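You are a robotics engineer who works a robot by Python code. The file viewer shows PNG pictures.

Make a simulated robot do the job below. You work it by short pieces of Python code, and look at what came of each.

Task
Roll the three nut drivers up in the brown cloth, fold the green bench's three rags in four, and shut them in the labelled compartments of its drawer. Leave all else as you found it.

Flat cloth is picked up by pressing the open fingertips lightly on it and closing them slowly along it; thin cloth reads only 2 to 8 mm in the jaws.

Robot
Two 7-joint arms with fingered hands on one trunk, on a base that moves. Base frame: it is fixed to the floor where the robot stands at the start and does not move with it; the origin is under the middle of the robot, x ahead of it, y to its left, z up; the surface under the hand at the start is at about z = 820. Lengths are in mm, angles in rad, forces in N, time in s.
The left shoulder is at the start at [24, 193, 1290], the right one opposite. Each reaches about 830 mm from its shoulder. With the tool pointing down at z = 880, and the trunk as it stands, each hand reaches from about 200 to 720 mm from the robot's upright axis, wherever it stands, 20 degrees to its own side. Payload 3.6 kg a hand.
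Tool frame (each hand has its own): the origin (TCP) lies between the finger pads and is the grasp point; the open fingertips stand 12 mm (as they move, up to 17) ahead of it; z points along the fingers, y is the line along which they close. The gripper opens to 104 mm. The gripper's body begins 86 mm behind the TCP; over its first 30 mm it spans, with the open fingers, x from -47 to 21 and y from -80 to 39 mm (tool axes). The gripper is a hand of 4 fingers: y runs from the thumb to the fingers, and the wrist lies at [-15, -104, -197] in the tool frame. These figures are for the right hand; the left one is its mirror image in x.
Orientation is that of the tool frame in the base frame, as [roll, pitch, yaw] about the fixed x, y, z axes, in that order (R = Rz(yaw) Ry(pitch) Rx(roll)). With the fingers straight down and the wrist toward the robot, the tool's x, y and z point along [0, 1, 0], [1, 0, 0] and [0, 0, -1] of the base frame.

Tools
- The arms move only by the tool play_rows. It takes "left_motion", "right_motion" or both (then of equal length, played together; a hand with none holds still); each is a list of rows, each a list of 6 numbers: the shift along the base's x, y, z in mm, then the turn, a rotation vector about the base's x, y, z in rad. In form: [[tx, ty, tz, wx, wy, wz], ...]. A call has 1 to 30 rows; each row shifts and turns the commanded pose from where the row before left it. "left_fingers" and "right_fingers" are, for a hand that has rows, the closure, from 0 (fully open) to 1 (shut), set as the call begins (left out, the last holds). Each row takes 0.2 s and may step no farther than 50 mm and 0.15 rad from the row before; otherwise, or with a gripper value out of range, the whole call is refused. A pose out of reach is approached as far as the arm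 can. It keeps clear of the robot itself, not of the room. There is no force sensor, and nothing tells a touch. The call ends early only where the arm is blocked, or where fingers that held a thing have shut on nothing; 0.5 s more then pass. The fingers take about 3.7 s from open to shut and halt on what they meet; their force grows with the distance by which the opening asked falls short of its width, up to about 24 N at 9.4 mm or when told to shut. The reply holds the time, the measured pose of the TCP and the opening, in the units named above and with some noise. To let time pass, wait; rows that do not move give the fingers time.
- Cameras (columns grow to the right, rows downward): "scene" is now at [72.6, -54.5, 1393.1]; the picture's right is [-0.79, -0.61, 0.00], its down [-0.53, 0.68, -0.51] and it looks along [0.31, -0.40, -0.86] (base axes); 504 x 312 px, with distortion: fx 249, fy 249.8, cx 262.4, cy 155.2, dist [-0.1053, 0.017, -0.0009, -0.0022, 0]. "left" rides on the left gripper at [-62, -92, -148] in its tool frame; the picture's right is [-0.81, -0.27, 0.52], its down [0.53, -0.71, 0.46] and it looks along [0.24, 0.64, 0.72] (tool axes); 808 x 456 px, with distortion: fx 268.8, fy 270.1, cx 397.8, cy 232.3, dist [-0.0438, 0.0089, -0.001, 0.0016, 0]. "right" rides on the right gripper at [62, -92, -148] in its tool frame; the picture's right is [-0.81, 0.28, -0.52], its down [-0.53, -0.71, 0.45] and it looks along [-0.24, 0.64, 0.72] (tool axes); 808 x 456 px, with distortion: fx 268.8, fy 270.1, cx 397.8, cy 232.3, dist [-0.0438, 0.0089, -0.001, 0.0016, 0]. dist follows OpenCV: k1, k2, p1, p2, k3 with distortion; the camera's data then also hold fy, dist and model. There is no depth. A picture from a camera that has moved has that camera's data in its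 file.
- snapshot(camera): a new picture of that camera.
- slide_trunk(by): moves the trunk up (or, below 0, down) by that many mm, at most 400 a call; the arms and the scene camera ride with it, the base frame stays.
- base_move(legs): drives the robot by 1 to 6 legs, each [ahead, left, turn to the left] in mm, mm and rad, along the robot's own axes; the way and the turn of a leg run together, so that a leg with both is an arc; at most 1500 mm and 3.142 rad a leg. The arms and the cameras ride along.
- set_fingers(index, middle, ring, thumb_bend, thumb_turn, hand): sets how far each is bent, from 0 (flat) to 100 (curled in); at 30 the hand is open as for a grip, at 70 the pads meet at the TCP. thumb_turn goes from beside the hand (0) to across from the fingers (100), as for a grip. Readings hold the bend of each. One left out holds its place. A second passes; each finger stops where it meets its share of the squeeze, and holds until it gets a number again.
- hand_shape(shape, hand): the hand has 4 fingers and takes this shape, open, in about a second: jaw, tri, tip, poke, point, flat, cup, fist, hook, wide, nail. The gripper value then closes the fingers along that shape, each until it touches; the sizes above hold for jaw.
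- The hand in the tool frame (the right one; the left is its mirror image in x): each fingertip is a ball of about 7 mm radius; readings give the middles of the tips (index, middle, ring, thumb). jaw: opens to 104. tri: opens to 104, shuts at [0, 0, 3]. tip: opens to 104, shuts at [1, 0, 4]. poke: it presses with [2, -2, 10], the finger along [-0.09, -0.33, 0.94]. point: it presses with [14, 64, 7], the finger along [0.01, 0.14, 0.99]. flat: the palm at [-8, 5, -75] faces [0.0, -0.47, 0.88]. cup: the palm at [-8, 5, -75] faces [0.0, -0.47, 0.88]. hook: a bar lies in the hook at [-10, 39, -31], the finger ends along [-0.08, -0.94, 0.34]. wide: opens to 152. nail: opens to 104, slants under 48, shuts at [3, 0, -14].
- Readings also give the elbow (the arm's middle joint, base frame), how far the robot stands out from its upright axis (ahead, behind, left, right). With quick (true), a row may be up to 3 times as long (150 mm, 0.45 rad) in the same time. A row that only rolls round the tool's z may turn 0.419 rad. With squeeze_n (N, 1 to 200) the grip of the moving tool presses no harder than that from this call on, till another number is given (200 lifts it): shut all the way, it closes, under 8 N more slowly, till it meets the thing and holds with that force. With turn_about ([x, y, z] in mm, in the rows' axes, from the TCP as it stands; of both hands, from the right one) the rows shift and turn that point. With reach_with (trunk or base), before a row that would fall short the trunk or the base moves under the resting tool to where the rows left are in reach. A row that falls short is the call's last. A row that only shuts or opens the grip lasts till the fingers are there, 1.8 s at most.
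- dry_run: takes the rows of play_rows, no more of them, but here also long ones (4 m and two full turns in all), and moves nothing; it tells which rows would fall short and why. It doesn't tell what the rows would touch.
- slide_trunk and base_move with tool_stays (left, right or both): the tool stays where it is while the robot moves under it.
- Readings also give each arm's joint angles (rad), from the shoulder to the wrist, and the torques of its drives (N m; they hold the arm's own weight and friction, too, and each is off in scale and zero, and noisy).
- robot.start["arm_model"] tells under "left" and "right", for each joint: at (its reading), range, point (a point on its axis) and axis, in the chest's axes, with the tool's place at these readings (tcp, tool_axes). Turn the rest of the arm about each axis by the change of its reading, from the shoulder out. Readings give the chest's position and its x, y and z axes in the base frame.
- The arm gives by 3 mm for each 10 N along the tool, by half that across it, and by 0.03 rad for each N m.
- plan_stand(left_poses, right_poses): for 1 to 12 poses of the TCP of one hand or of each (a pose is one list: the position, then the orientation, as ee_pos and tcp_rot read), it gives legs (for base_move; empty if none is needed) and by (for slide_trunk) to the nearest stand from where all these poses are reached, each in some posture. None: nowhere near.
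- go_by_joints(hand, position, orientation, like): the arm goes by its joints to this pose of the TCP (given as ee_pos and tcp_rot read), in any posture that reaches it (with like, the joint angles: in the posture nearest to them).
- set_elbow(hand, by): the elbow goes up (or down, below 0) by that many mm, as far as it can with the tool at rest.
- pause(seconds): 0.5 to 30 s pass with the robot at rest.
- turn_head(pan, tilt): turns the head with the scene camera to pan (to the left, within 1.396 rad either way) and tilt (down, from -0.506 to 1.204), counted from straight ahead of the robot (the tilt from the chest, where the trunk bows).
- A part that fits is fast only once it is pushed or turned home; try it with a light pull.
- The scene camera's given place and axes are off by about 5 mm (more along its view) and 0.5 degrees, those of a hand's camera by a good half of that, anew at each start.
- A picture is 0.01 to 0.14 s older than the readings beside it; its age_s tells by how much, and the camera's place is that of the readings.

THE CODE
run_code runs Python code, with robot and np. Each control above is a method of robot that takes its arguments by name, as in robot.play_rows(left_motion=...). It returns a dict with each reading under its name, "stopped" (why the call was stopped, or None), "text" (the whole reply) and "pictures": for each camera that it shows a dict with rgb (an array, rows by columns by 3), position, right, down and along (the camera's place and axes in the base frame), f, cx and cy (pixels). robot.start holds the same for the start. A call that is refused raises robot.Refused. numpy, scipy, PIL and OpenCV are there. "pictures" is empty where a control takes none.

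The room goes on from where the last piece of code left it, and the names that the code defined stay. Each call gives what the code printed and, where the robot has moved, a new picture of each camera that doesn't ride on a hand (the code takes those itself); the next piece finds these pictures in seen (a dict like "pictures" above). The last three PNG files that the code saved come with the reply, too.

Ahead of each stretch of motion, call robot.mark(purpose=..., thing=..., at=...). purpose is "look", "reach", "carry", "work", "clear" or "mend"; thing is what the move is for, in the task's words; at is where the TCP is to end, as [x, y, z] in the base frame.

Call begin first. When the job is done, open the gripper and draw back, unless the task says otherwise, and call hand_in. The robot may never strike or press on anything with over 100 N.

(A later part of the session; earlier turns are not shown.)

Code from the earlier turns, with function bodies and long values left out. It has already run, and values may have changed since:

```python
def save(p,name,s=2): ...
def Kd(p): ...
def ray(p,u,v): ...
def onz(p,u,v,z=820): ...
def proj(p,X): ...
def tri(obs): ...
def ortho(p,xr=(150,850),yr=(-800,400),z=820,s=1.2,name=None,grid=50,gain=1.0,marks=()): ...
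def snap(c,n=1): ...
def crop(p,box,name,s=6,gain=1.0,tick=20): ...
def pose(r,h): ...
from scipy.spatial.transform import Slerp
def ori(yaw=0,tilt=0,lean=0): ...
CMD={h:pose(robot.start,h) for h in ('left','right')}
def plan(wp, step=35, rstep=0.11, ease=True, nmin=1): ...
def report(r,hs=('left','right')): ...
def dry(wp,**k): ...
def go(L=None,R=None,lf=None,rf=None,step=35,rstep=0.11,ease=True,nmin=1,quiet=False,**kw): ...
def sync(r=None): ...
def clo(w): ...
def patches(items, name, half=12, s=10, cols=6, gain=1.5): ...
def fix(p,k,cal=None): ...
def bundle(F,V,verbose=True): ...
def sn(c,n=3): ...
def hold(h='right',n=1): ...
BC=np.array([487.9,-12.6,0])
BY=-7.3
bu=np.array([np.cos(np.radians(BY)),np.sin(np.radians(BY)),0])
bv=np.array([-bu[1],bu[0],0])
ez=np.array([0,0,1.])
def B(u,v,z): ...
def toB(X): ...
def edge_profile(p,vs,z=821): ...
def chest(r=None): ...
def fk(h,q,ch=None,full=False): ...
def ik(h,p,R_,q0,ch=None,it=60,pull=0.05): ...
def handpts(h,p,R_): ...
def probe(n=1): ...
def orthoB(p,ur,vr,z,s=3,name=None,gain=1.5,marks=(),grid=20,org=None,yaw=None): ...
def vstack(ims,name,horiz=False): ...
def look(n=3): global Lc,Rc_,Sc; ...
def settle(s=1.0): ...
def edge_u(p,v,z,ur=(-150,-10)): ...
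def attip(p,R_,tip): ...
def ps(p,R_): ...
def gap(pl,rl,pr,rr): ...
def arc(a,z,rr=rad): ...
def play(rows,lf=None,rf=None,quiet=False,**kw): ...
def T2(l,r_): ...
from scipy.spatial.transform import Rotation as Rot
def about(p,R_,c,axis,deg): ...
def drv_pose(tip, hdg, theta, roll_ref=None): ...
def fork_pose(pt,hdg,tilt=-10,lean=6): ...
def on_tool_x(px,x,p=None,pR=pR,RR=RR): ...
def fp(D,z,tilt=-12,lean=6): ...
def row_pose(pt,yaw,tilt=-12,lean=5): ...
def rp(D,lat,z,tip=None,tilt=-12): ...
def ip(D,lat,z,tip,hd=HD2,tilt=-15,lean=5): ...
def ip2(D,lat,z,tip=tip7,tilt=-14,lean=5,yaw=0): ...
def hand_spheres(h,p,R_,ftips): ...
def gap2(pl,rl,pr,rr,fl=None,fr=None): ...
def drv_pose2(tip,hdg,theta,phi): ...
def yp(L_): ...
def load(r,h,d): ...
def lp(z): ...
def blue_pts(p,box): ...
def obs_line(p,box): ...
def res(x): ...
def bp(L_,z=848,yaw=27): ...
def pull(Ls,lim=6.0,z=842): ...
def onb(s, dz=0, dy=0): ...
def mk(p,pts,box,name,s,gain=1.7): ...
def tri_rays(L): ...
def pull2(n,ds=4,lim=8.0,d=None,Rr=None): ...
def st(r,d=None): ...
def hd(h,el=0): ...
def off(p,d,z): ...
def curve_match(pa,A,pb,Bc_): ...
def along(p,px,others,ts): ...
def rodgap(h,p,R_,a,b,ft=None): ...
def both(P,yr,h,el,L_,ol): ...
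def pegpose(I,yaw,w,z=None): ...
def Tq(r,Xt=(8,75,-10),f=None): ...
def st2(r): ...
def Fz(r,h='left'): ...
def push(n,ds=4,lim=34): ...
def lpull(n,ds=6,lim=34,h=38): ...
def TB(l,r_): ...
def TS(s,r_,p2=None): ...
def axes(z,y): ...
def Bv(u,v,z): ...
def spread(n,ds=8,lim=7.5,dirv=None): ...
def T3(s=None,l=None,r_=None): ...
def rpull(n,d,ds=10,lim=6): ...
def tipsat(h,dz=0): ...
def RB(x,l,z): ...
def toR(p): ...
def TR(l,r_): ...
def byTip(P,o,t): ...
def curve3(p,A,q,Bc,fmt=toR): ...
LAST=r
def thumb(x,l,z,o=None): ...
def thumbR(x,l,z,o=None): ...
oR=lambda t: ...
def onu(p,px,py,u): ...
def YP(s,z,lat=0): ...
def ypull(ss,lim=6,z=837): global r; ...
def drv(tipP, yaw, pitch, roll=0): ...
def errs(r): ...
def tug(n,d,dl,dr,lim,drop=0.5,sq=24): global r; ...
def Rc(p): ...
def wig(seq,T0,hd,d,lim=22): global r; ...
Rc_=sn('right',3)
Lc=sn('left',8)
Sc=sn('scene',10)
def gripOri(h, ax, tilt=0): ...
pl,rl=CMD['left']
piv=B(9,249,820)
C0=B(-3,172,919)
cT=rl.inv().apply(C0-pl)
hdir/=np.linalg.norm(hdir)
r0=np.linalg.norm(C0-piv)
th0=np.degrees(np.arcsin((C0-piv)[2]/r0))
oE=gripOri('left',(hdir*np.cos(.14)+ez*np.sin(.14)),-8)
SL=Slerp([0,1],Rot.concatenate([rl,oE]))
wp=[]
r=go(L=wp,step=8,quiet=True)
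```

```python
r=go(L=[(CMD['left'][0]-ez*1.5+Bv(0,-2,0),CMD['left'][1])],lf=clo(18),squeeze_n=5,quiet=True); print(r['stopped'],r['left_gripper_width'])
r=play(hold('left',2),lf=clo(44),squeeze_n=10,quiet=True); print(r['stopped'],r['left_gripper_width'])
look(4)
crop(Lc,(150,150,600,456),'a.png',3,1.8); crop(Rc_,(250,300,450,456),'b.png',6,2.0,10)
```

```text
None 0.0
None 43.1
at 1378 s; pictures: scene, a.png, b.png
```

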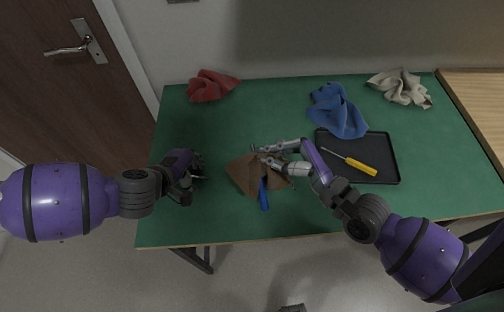

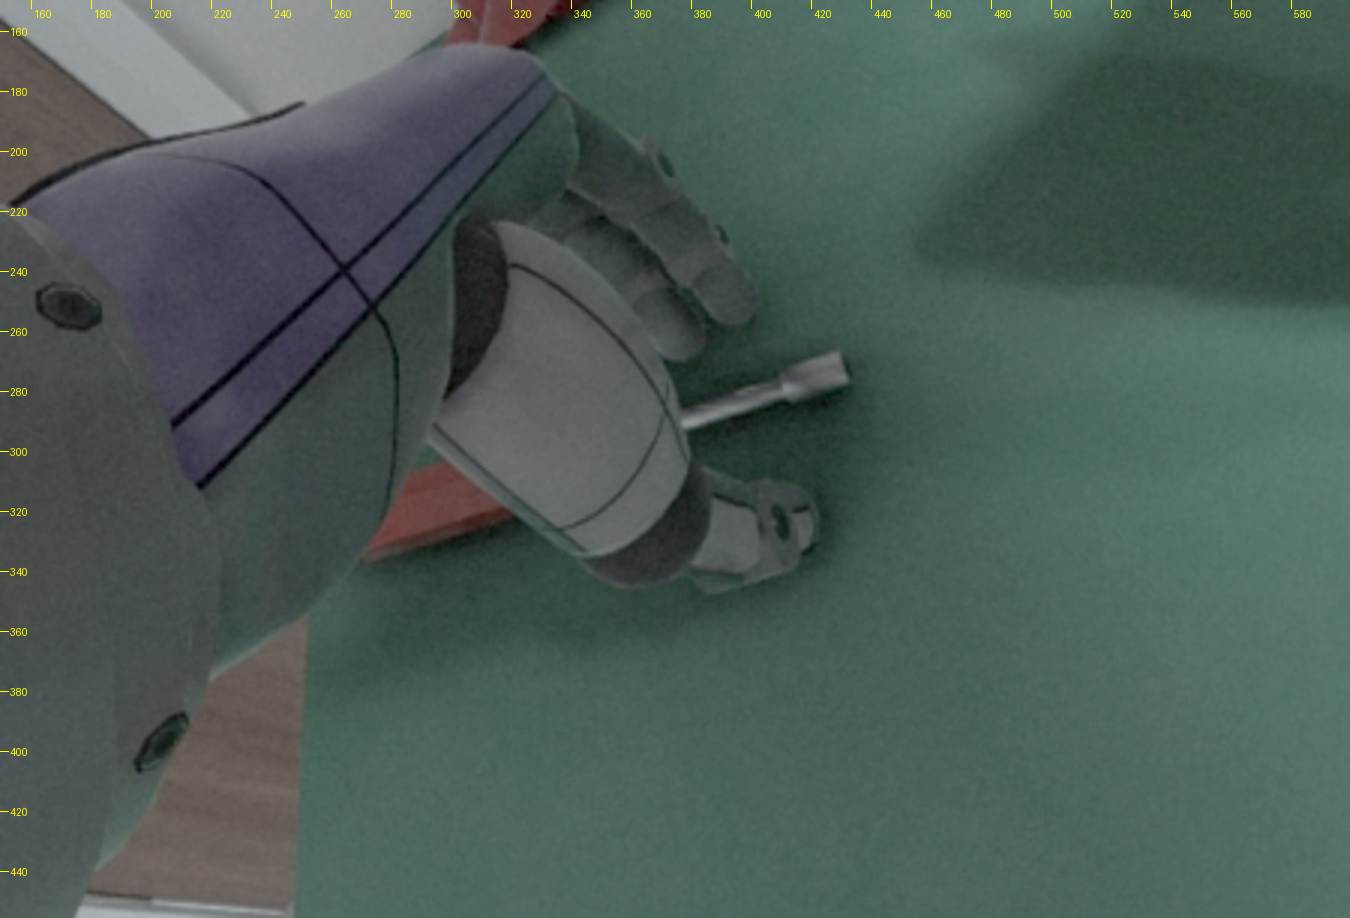

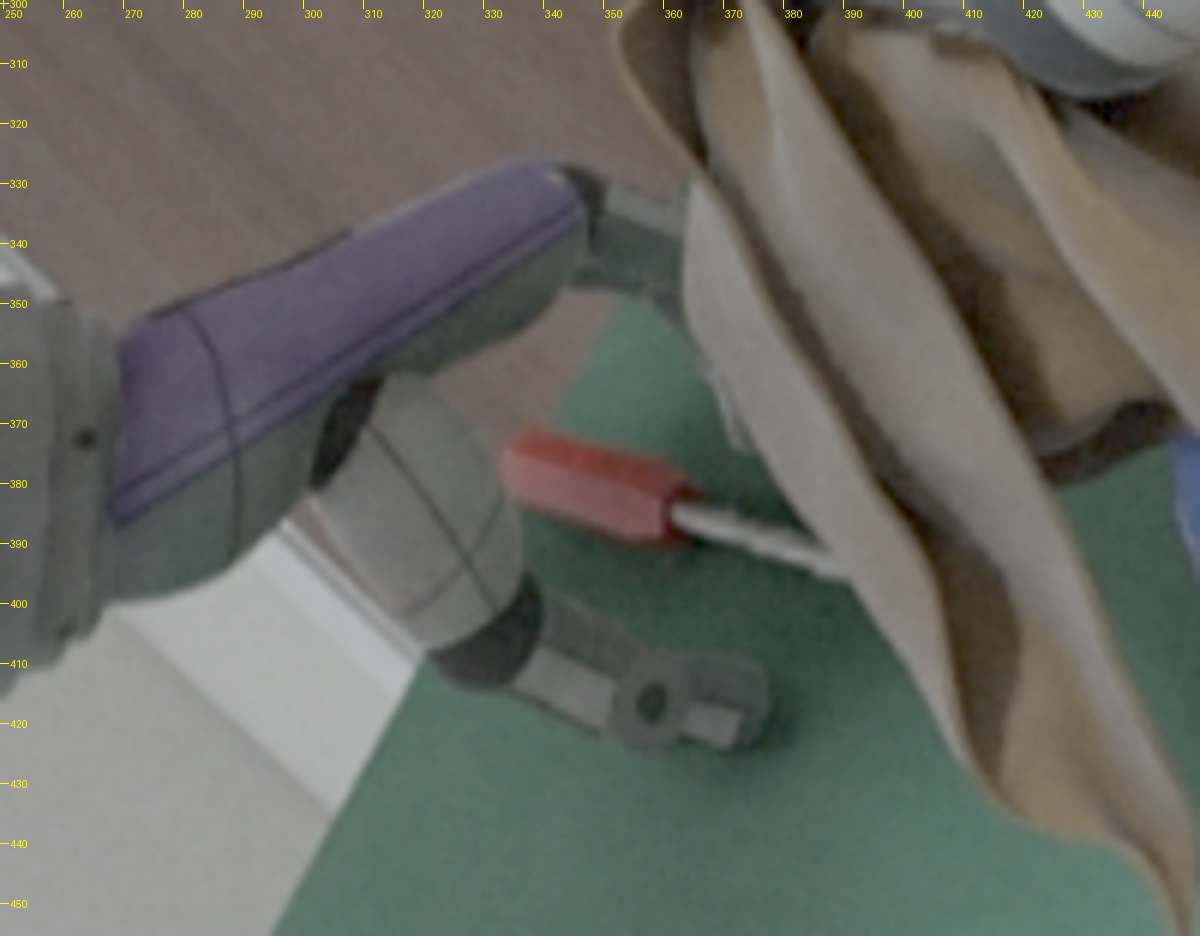

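```python
tp=onz(Lc,431,272,827); sh_=onz(Lc,378,289,827.5); nkr=onz(Rc_,362,385,828); btr=onz(Rc_,335.5,376.5,828); hb=onz(Lc,292,319,828)
print([toB(x).round() for x in (tp,sh_,hb,nkr,btr)])
axr=(tp-hb)*[1,1,0]; axr/=np.linalg.norm(axr); print(np.degrees(np.arctan2(axr@bv,axr@bu)))
Hc=tp-axr*108; Hc[2]=833.5; print(toB(Hc).round())
oH=gripOri('left',axr,-2)
oP=ori(BY-8,-6,0); PP=B(196,150,834.5)
dry({'left':[(Hc+ez*2,oH),(Hc,oH),(Hc+ez*35,oH),(PP+ez*35,oP),(PP,oP)]})
```

```text
[array([-21.,  88., 827.]), array([ -8., 128., 828.]), array([ 14., 205., 828.]), array([ -3., 164., 828.]), array([ 23., 248., 828.])]
-106.50051216006197
[ 10. 191. 834.]
dry 12 every row is in reach
left fingertips at the last pose, as now bent (base frame): [[729.0, 98.0, 833.0], [733.0, 114.0, 833.0], [738.0, 131.0, 837.0], [673.0, 119.0, 828.0]]
at 1378 s; pictures: scene
```

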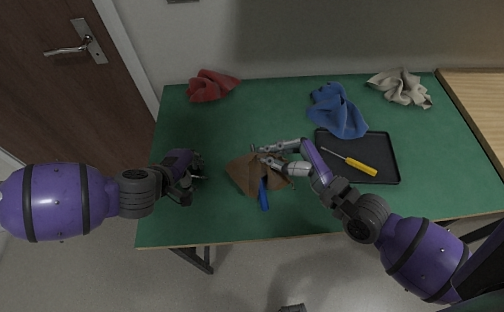

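```python
Hc=Hc+Bv(-1,0,0)
robot.mark(purpose='reach',thing='red nut driver',at=Hc.tolist())
r=go(L=[(B(-6,140,839),oH),(Hc+ez*1.5-axr*-12,oH),(Hc,oH)],step=22,quiet=True); print(r['stopped'],[e.round(1) for e in errs(r)])
r=play(hold('left',2),lf=1,squeeze_n=12,quiet=True); print(r['left_gripper_width'],r['left_bend'])
if 12<r['left_gripper_width']<24:
    robot.mark(purpose='carry',thing='red nut driver (park it)',at=PP.tolist())
    oP=ori(BY-8,-2,0); PP=B(196,150,834)
    r=go(L=[(Hc+ez*25+Bv(10,-8,0),oH),(PP+ez*22-bu*15,oP),(PP,oP)],step=[20,35,12],quiet=True); print(r['stopped'],r['left_gripper_width'],[e.round(1) for e in errs(r)])
look(3)
crop(Lc,(150,100,808,456),'a.png',2,1.8)
```

```text
None [array([-0. , -0.5,  0.1]), array([-1.6,  0.3,  0.5])]
11.5 [66.0, 67.0, 68.0, 64.0, 100.0]
at 1382 s; pictures: scene, a.png
```

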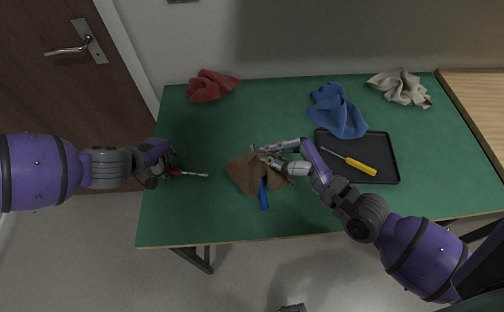

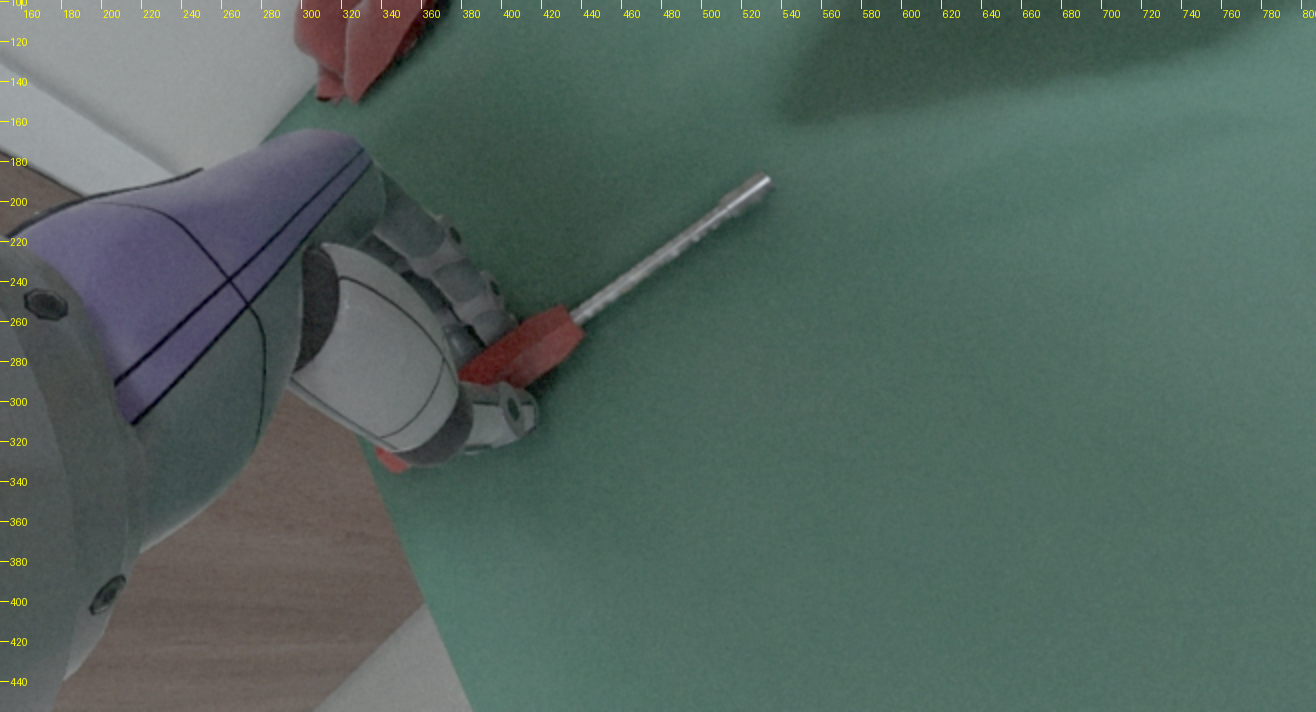

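```python
oP=ori(BY-8,-2,0); PP=B(196,150,834)
robot.mark(purpose='carry',thing='red nut driver (park it)',at=PP.tolist())
r=go(L=[(Hc+ez*22+Bv(10,-8,0),oH),(PP+ez*20-bu*15,oP),(PP,oP)],step=[16,30,10],quiet=True); print(r['stopped'],r['left_gripper_width'],[e.round(1) for e in errs(r)])
r=play(hold('left',1),lf=clo(44),quiet=True); print(r['stopped'],r['left_gripper_width'])
robot.mark(purpose='reach',thing='brown cloth (corner)',at=B(70,90,905).tolist())
oV=ori(BY-45,-20,-25)
r=go(L=[(PP+ez*35-bu*5,oP),(B(70,110,915),oV)],step=[20,35],quiet=True); print(r['stopped'],gap2(*CMD['left'],*CMD['right']))
look(5)
save(Lc,'l.png',2); crop(Sc,(150,90,330,240),'c.png',6,1.9,10); crop(Rc_,(250,200,620,456),'b.png',4,2.0,10)
```

```text
None 11.2 [array([ 0.3,  0.4, -0.1]), array([-1.5,  0.5,  0.6])]
None 42.8
None (np.float64(186.5), 0, 0)
at 1389 s; pictures: scene, l.png, c.png, b.png
```

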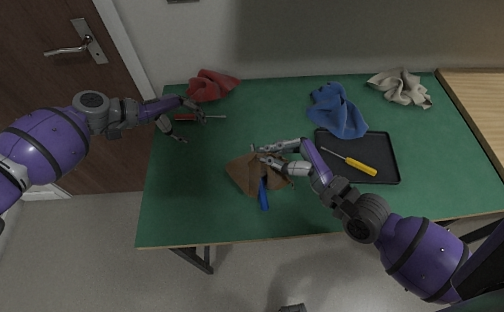

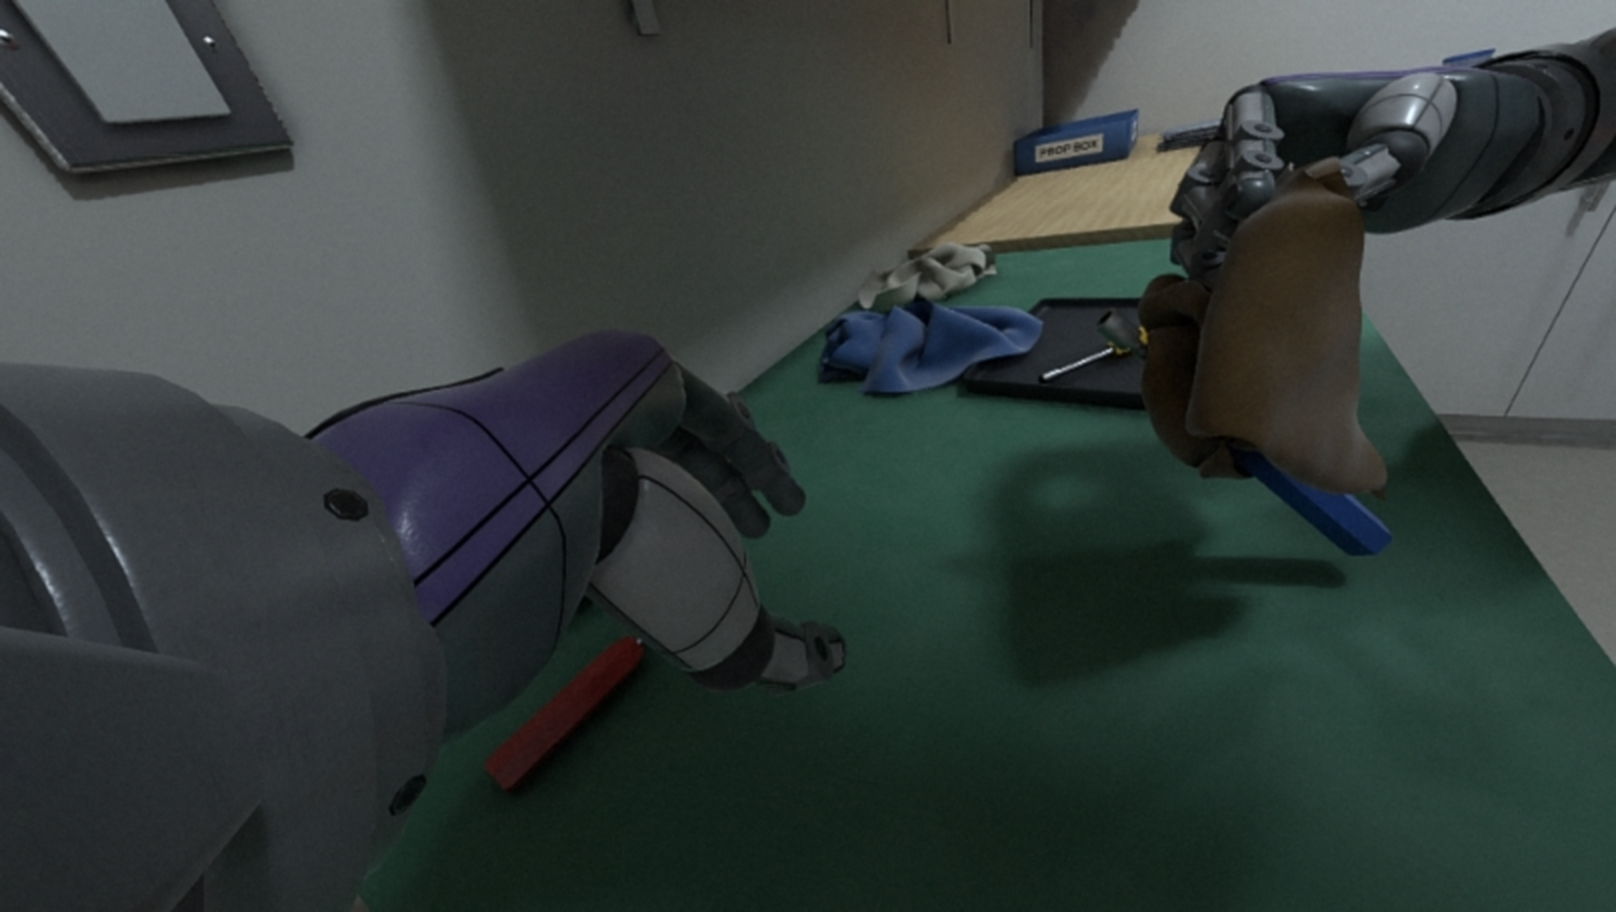

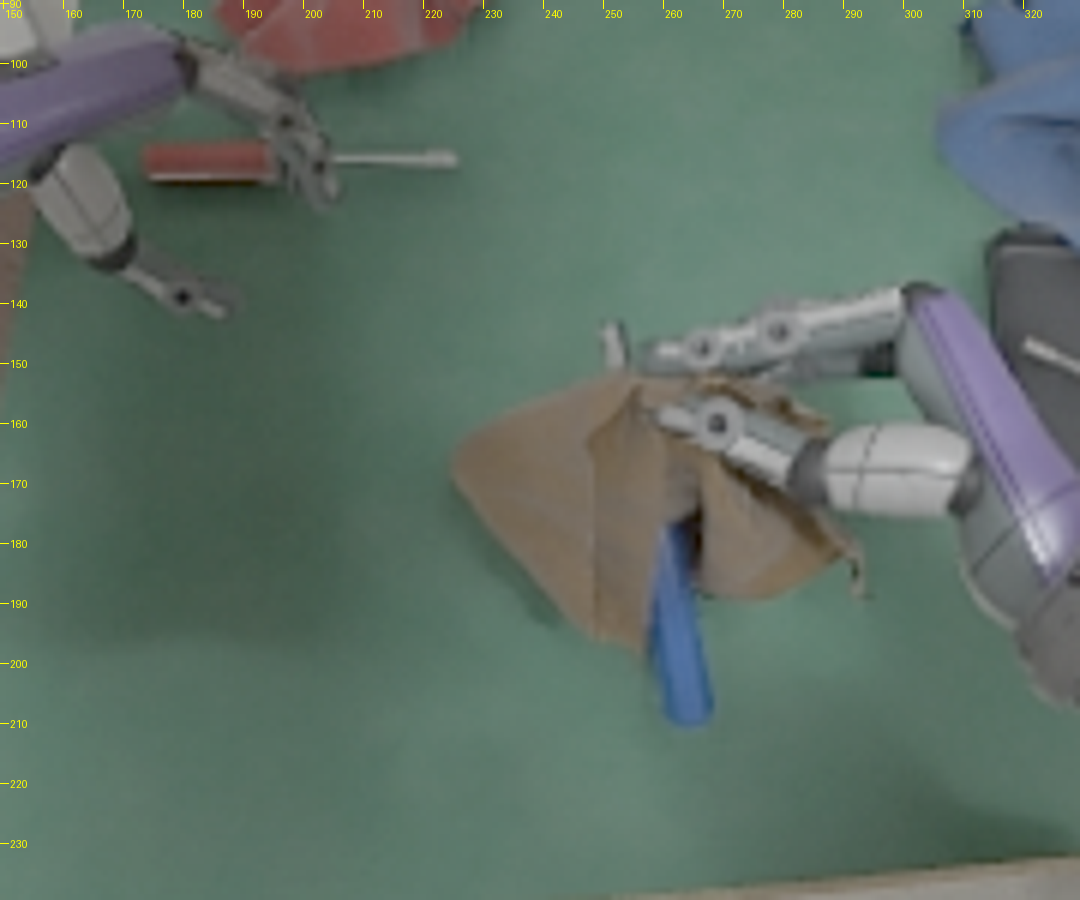

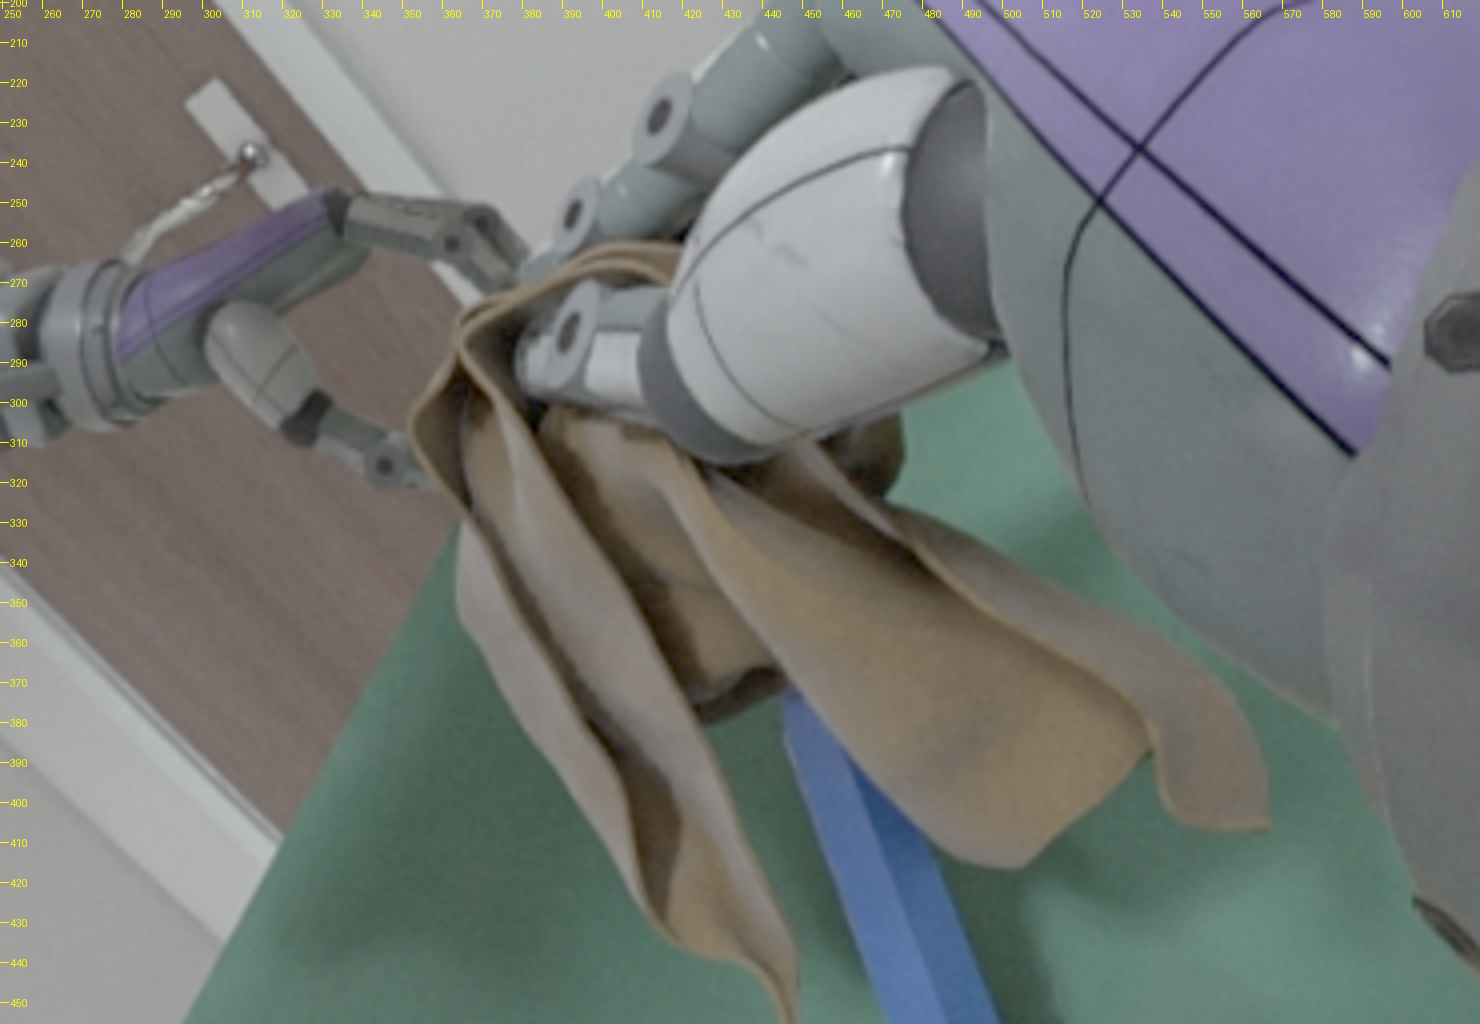

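```python
Lc=sn('left',10)
crop(Lc,(530,60,730,290),'a.png',6,2.3)
print('blue tip',T3((251.5,144),(552,158),None),'butt',T3((264,209),(688,272),None))
print('left corner',T3((225,167),(597,211),(363,355)),'low corner',T3((255,199),(690,249),(446,455)))
print('right corner',T3((293,188),None,(567,406)))
```

```text
blue tip (array([ -9., -34., 951.]), array([0.9, 0.9]), 169) butt (array([-120.,  -54.,  840.]), array([0.8, 0.8]), 262)
left corner (array([-52.,  27., 932.]), array([ 1.9, 11.2, 10.7]), 148) low corner (array([-111.,  -34.,  877.]), array([2.2, 0.3, 2.4]), 234)
right corner (array([ -98., -119.,  896.]), array([1.7, 1.7]), 285)
at 1389 s; pictures: a.png
```

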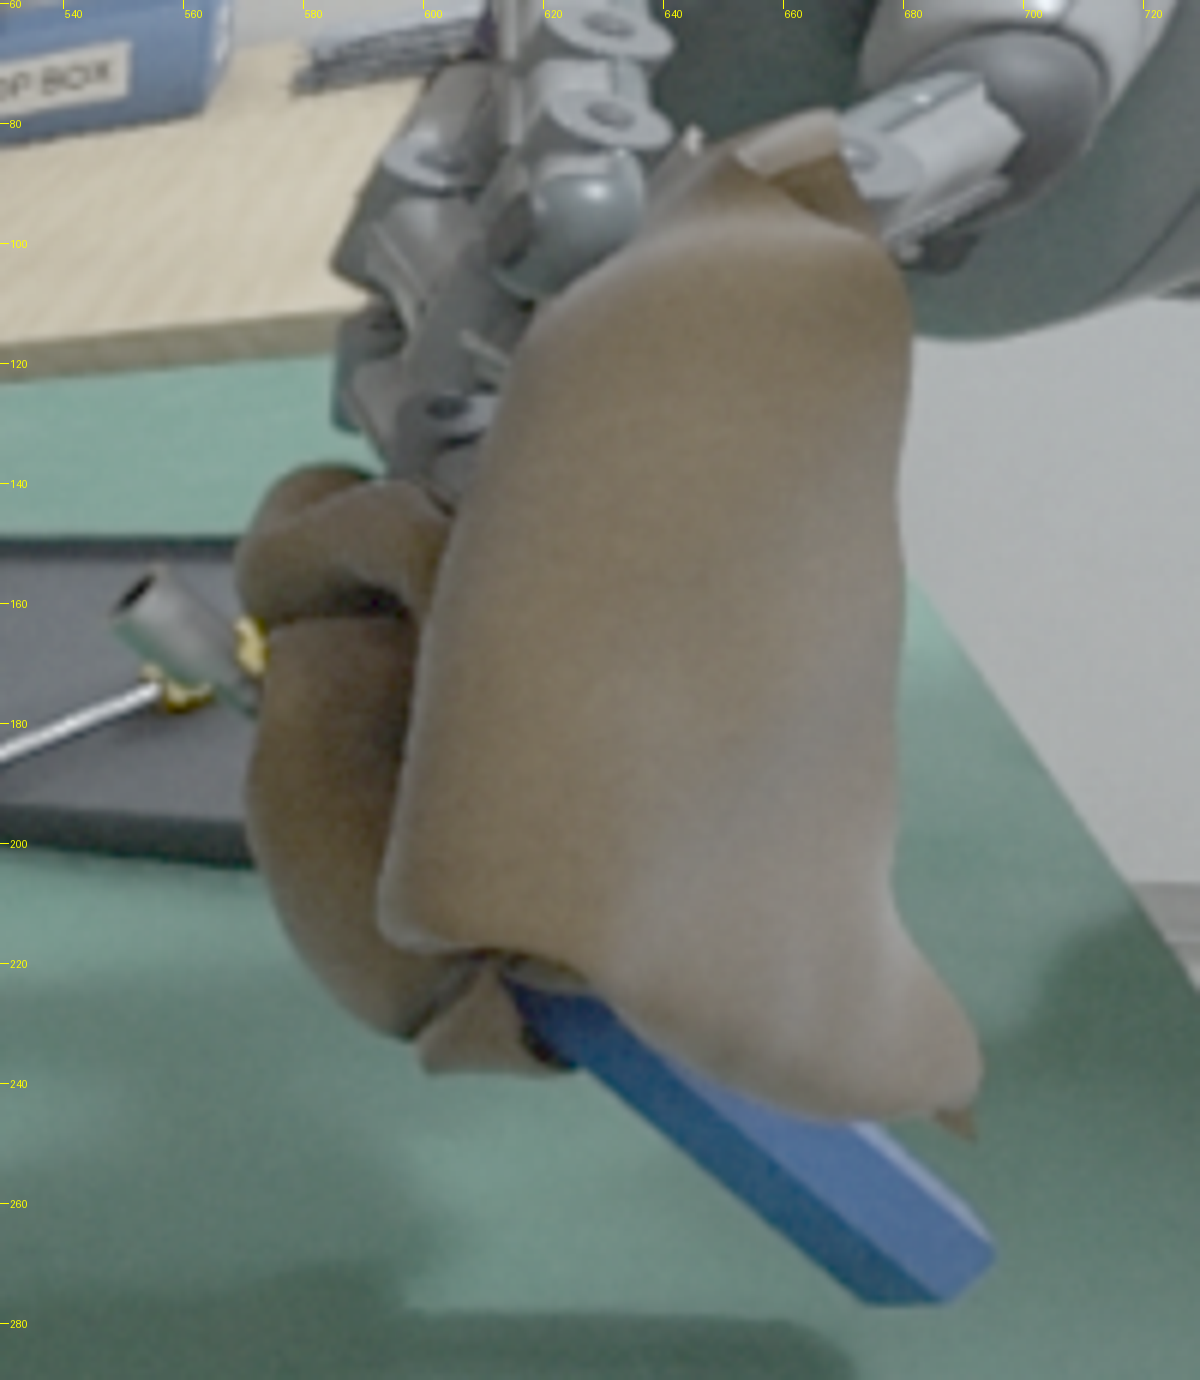

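```python
for psi,tl,ln in [(70,-15,60),(60,-15,70),(80,-10,45),(70,-30,55)]:
    o=ori(BY+psi,tl,ln); P=B(-10,-50,985)
    print(psi,tl,ln,'z',toB(BC+o.apply([0,0,1])).round(2),'x',toB(BC+o.apply([1,0,0])).round(2),'y',toB(BC+o.apply([0,1,0])).round(2),'wrist',toB(P+o.apply([-15,-104,-197])).round())
    dry({'right':[(P,o)]})
```

```text
70 -15 60 z [-0.77  0.42 -0.48] x [-0.55 -0.04  0.84] y [0.33 0.91 0.26] wrist [ 115. -226. 1041.]
dry 15 every row is in reach
right fingertips at the last pose, as now bent (base frame): [[464.0, -50.0, 992.0], [471.0, -59.0, 976.0], [484.0, -60.0, 962.0], [463.0, -63.0, 986.0]]
60 -15 70 z [-0.77  0.55 -0.33] x [-0.42 -0.04  0.91] y [0.48 0.84 0.26] wrist [  98. -244. 1010.]
dry 13 every row is in reach
right fingertips at the last pose, as now bent (base frame): [[467.0, -51.0, 994.0], [470.0, -59.0, 976.0], [481.0, -60.0, 960.0], [463.0, -63.0, 987.0]]
80 -10 45 z [-0.68  0.24 -0.7 ] x [-0.72  0.    0.7 ] y [0.17 0.97 0.17] wrist [ 116. -199. 1094.]
dry 17 every row is in reach
right fingertips at the last pose, as now bent (base frame): [[462.0, -50.0, 989.0], [474.0, -61.0, 976.0], [489.0, -63.0, 965.0], [464.0, -64.0, 985.0]]
70 -30 55 z [-0.67  0.55 -0.5 ] x [-0.68 -0.19  0.71] y [0.3  0.81 0.5 ] wrist [ 102. -240. 1020.]
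dry 14 every row is in reach
right fingertips at the last pose, as now bent (base frame): [[464.0, -51.0, 993.0], [474.0, -57.0, 976.0], [489.0, -56.0, 965.0], [464.0, -62.0, 984.0]]
at 1389 s; pictures: scene
```

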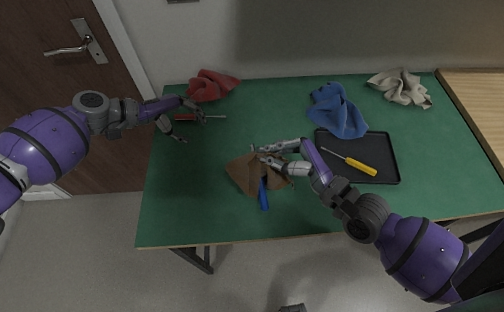

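```python
o=ori(BY+62,-15,72); P=B(-5,-35,990)
print(gap2(*CMD['left'],P,o))
robot.mark(purpose='mend',thing='brown cloth (turn its corners to the left hand)',at=P.tolist())
r=go(R=[(P,o)],step=20,rstep=0.09,quiet=True); print(r['stopped'],r['right_elbow'],r['right_bend'])
r=robot.pause(seconds=1.0)
look(8)
crop(Lc,(440,30,760,330),'a.png',4,2.2); crop(Sc,(170,90,330,220),'c.png',7,1.9,10); crop(Rc_,(250,200,620,456),'b.png',4,2.0,10)
```

```text
(np.float64(118.7), 1, 12)
None [334.0, -326.0, 1160.0] [63.0, 72.0, 72.0, 70.0, 100.0]
at 1394 s; pictures: scene, a.png, c.png, b.png
```

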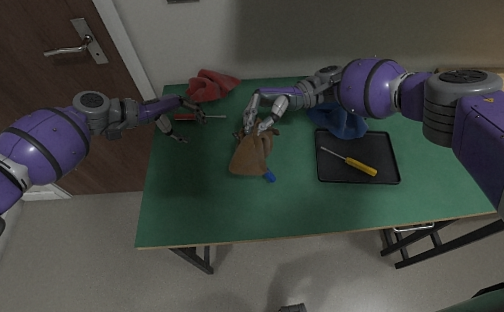

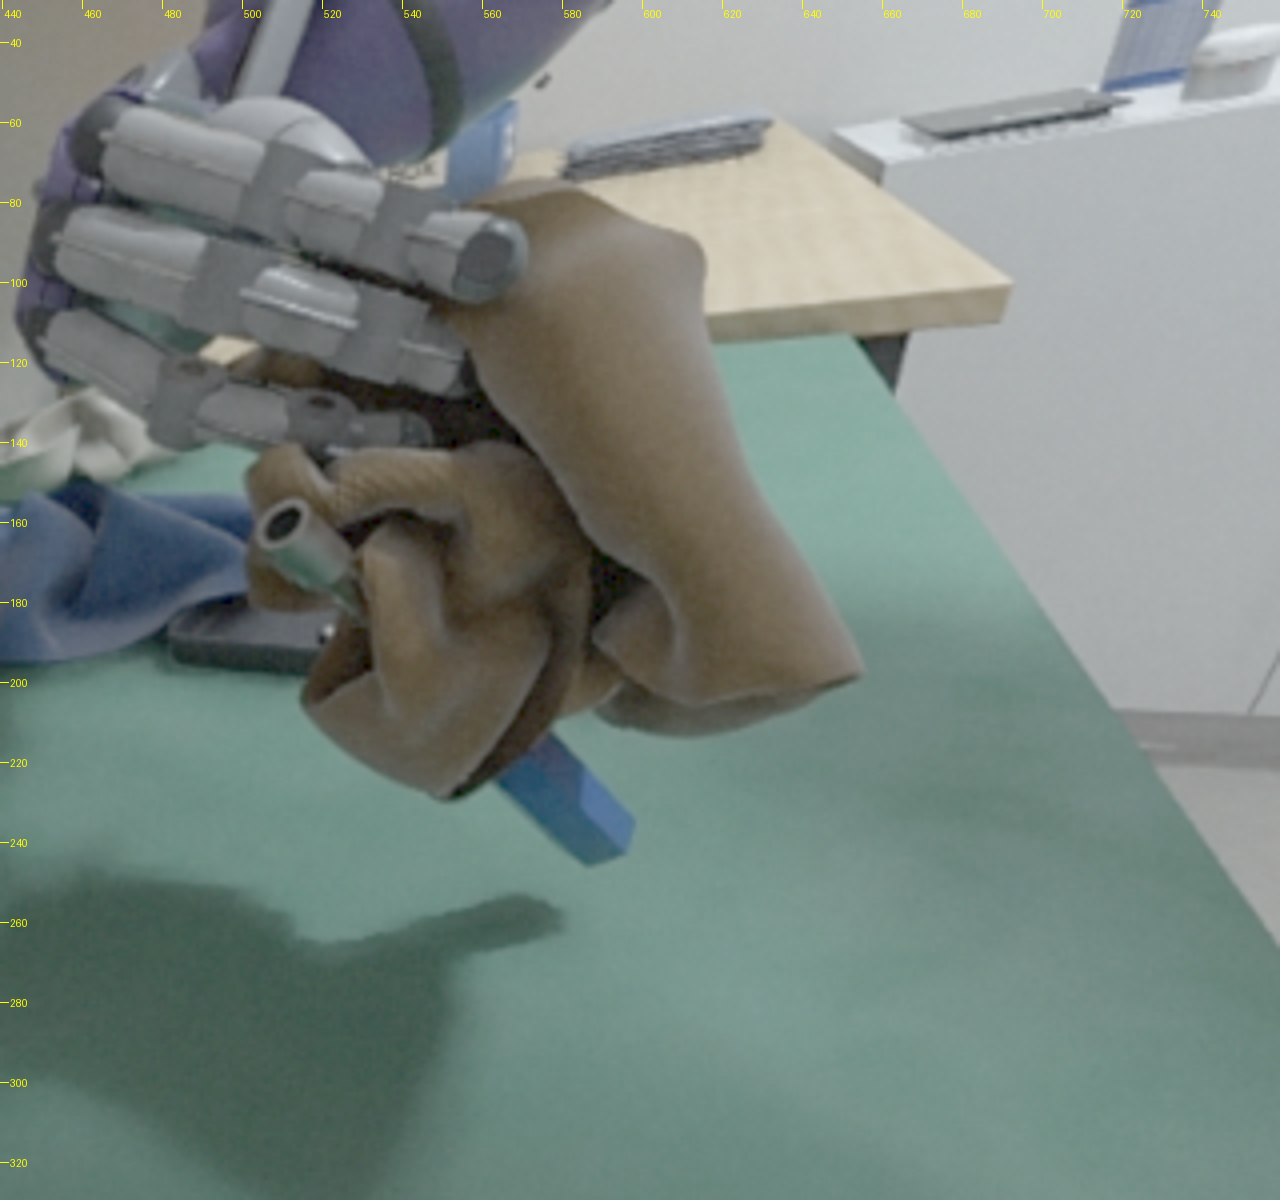

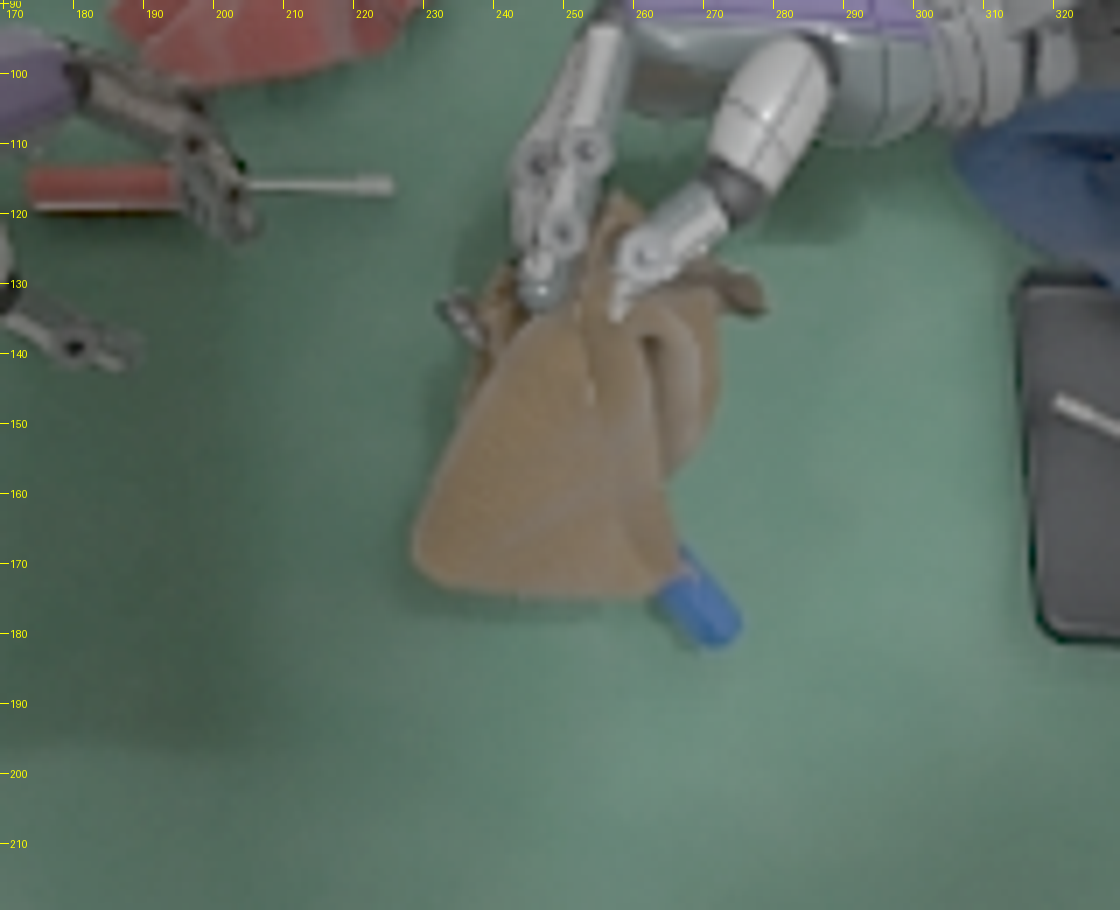

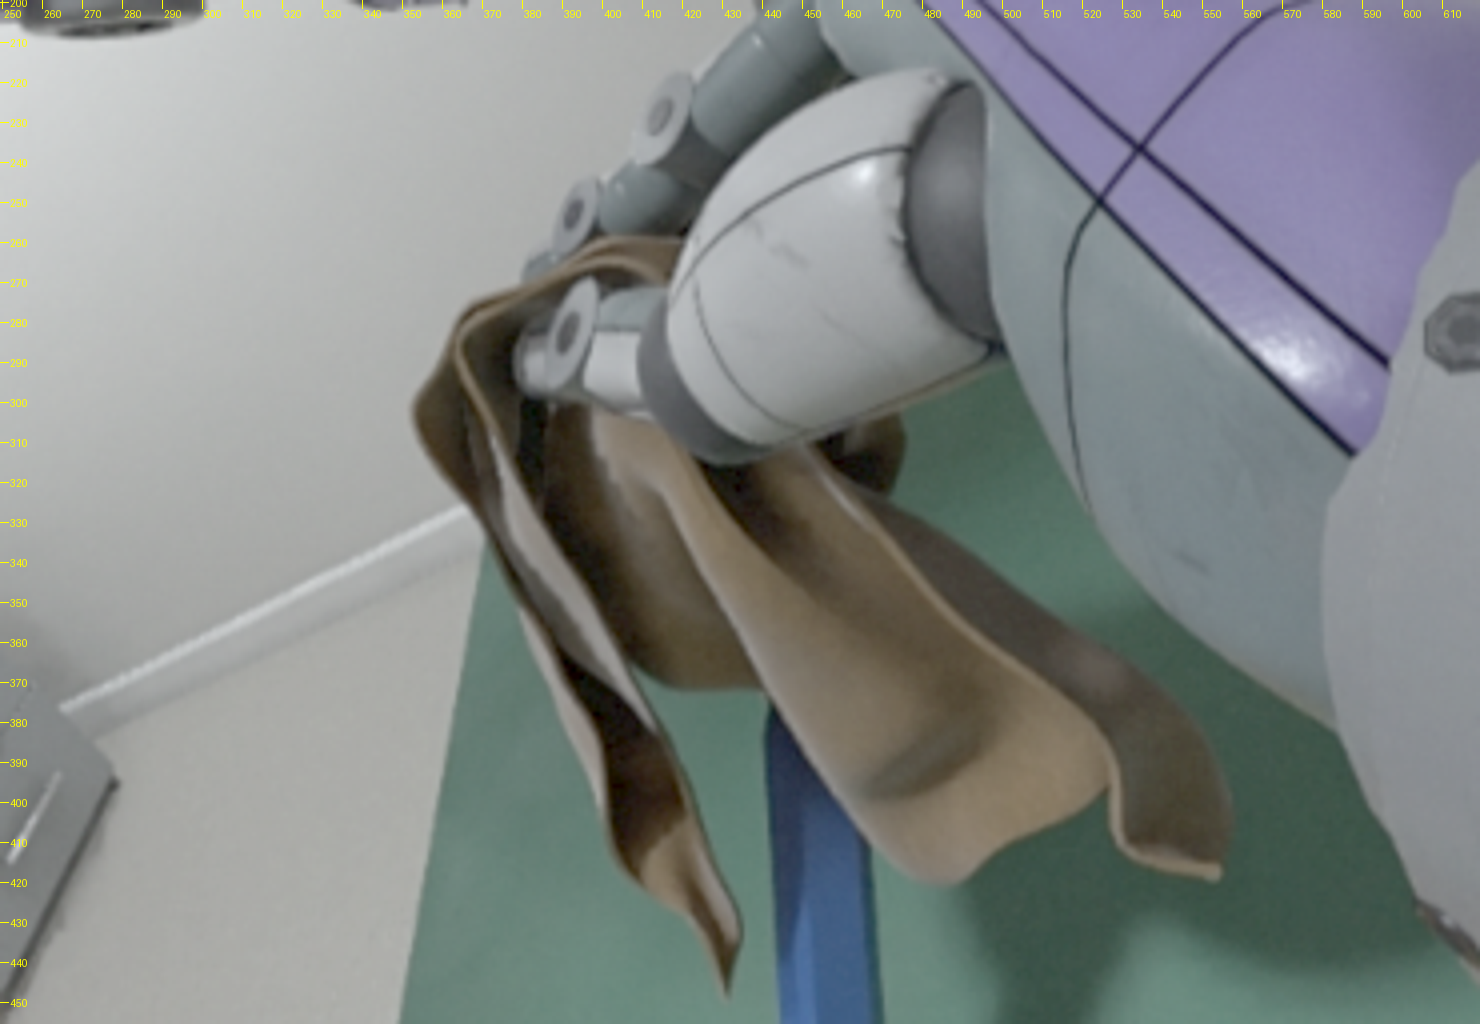

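```python
print('fold tip',T3((229,168),(654,198),None))
print('K1',T3((266,172),None,(431,448)), proj(Lc,tri([(Sc,266,172),(Rc_,431,448)])[0]).round())
print('blue tip',T3((234,133),(510,160),None),'butt',T3((272,180),(592,241),None))
print('K4',T3((278,133),None,(554,419)))
print('lower hem'); _=curve3(Lc,[(640,205),(625,211),(605,213),(592,208)],Sc,[(229,170),(235,173.5),(250,174.5),(262,174.5),(266,172)],fmt=toB)
print('left edge'); _=curve3(Lc,[(645,182),(632,160),(622,135),(615,105)],Sc,[(229,168),(232,156),(238,144),(246,135),(252,133)],fmt=toB)
```

```text
fold tip (array([-67.,  17., 944.]), array([3.1, 3.1]), 168)
K1 (array([-46., -67., 880.]), array([4.3, 4.3]), 215) [594. 217.]
blue tip (array([ 16.,   3., 962.]), array([1.4, 1.4]), 129) butt (array([-48., -79., 845.]), array([0.6, 0.6]), 233)
K4 (array([  42., -101.,  915.]), array([2.1, 2.1]), 213)
lower hem
(640, 205) [(array([-64.,  17., 937.]), array([229., 170.])), (array([-68., -10., 924.]), array([242., 174.]))]
(625, 211) [(array([-63., -27., 909.]), array([250., 174.]))]
(605, 213) [(array([-53., -56., 891.]), array([263., 174.]))]
(592, 208) []
left edge
(645, 182) [(array([-64.,  14., 951.]), array([229., 166.]))]
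(632, 160) [(array([-56.,   9., 963.]), array([231., 160.]))]
(622, 135) [(array([-49.,   3., 977.]), array([233., 154.]))]
(615, 105) [(array([-44.,  -6., 993.]), array([237., 146.]))]
at 1394 s; pictures: none, as the robot has not moved
```

```python
fo=[[-6,30,3],[11,30,3],[28,30,0],[0,-30,3]]
for psi,tl,ln in [(0,-5,-55),(10,-5,-55),(10,0,-65),(20,0,-60)]:
    o=ori(BY+psi,tl,ln); Pg=B(-59,0,940)
    print(psi,tl,ln,'z',toB(BC+o.apply([0,0,1])).round(2),'y',toB(BC+o.apply([0,1,0])).round(2),gap2(Pg,o,*CMD['right'],fl=fo))
oL=ori(BY+12,0,-62)
wp=[(B(-20,95,945),ori(BY-10,-8,-48)),(Pg-oL.apply([0,0,45]),oL),(Pg,oL)]
dry({'left':wp})
```

```text
0 -5 -55 z [ 0.05 -0.82 -0.57] y [1.   0.   0.09] (np.float64(32.9), 0, 10)
10 -5 -55 z [ 0.19 -0.8  -0.57] y [0.98 0.17 0.09] (np.float64(35.6), 0, 10)
10 0 -65 z [ 0.16 -0.89 -0.42] y [0.98 0.17 0.  ] (np.float64(36.5), 0, 10)
20 0 -60 z [ 0.3  -0.81 -0.5 ] y [0.94 0.34 0.  ] (np.float64(40.2), 0, 10)
dry 14 every row is in reach
left fingertips at the last pose, as now bent (base frame): [[459.0, -9.0, 943.0], [459.0, -1.0, 928.0], [458.0, 10.0, 916.0], [400.0, -10.0, 938.0]]
at 1394 s; pictures: scene
```

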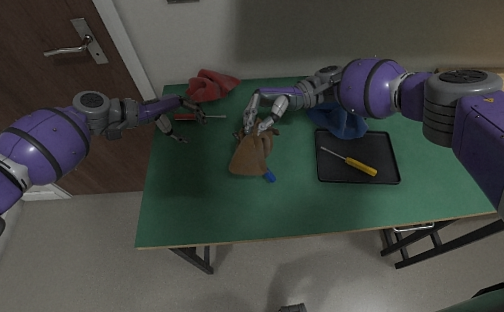

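```python
Pg=B(-56,-8,947)
robot.mark(purpose='reach',thing='brown cloth (free flap)',at=Pg.tolist())
wp=[(B(-20,95,950),ori(BY-10,-8,-48)),(Pg-oL.apply([0,0,48]),oL),(Pg,oL)]
print(gap2(Pg,oL,*CMD['right'],fl=fo))
r=go(L=wp,lf=clo(46),step=[35,30,16],quiet=True); print(r['stopped'],[e.round(1) for e in errs(r)])
r=play(hold('left',2),lf=1,squeeze_n=18,quiet=True); print(r['left_gripper_width'],r['left_bend'])
look(5)
crop(Lc,(300,100,700,420),'a.png',3,2.2); crop(Sc,(170,90,330,220),'c.png',7,1.9,10); crop(Rc_,(250,200,620,456),'b.png',3,2.0,10)
```

```text
(np.float64(27.6), 0, 10)
None [array([ 0.8,  0. , -0.9]), array([-1.3, -0.4,  1. ])]
0.0 [69.0, 71.0, 72.0, 69.0, 100.0]
at 1400 s; pictures: scene, a.png, c.png, b.png
```

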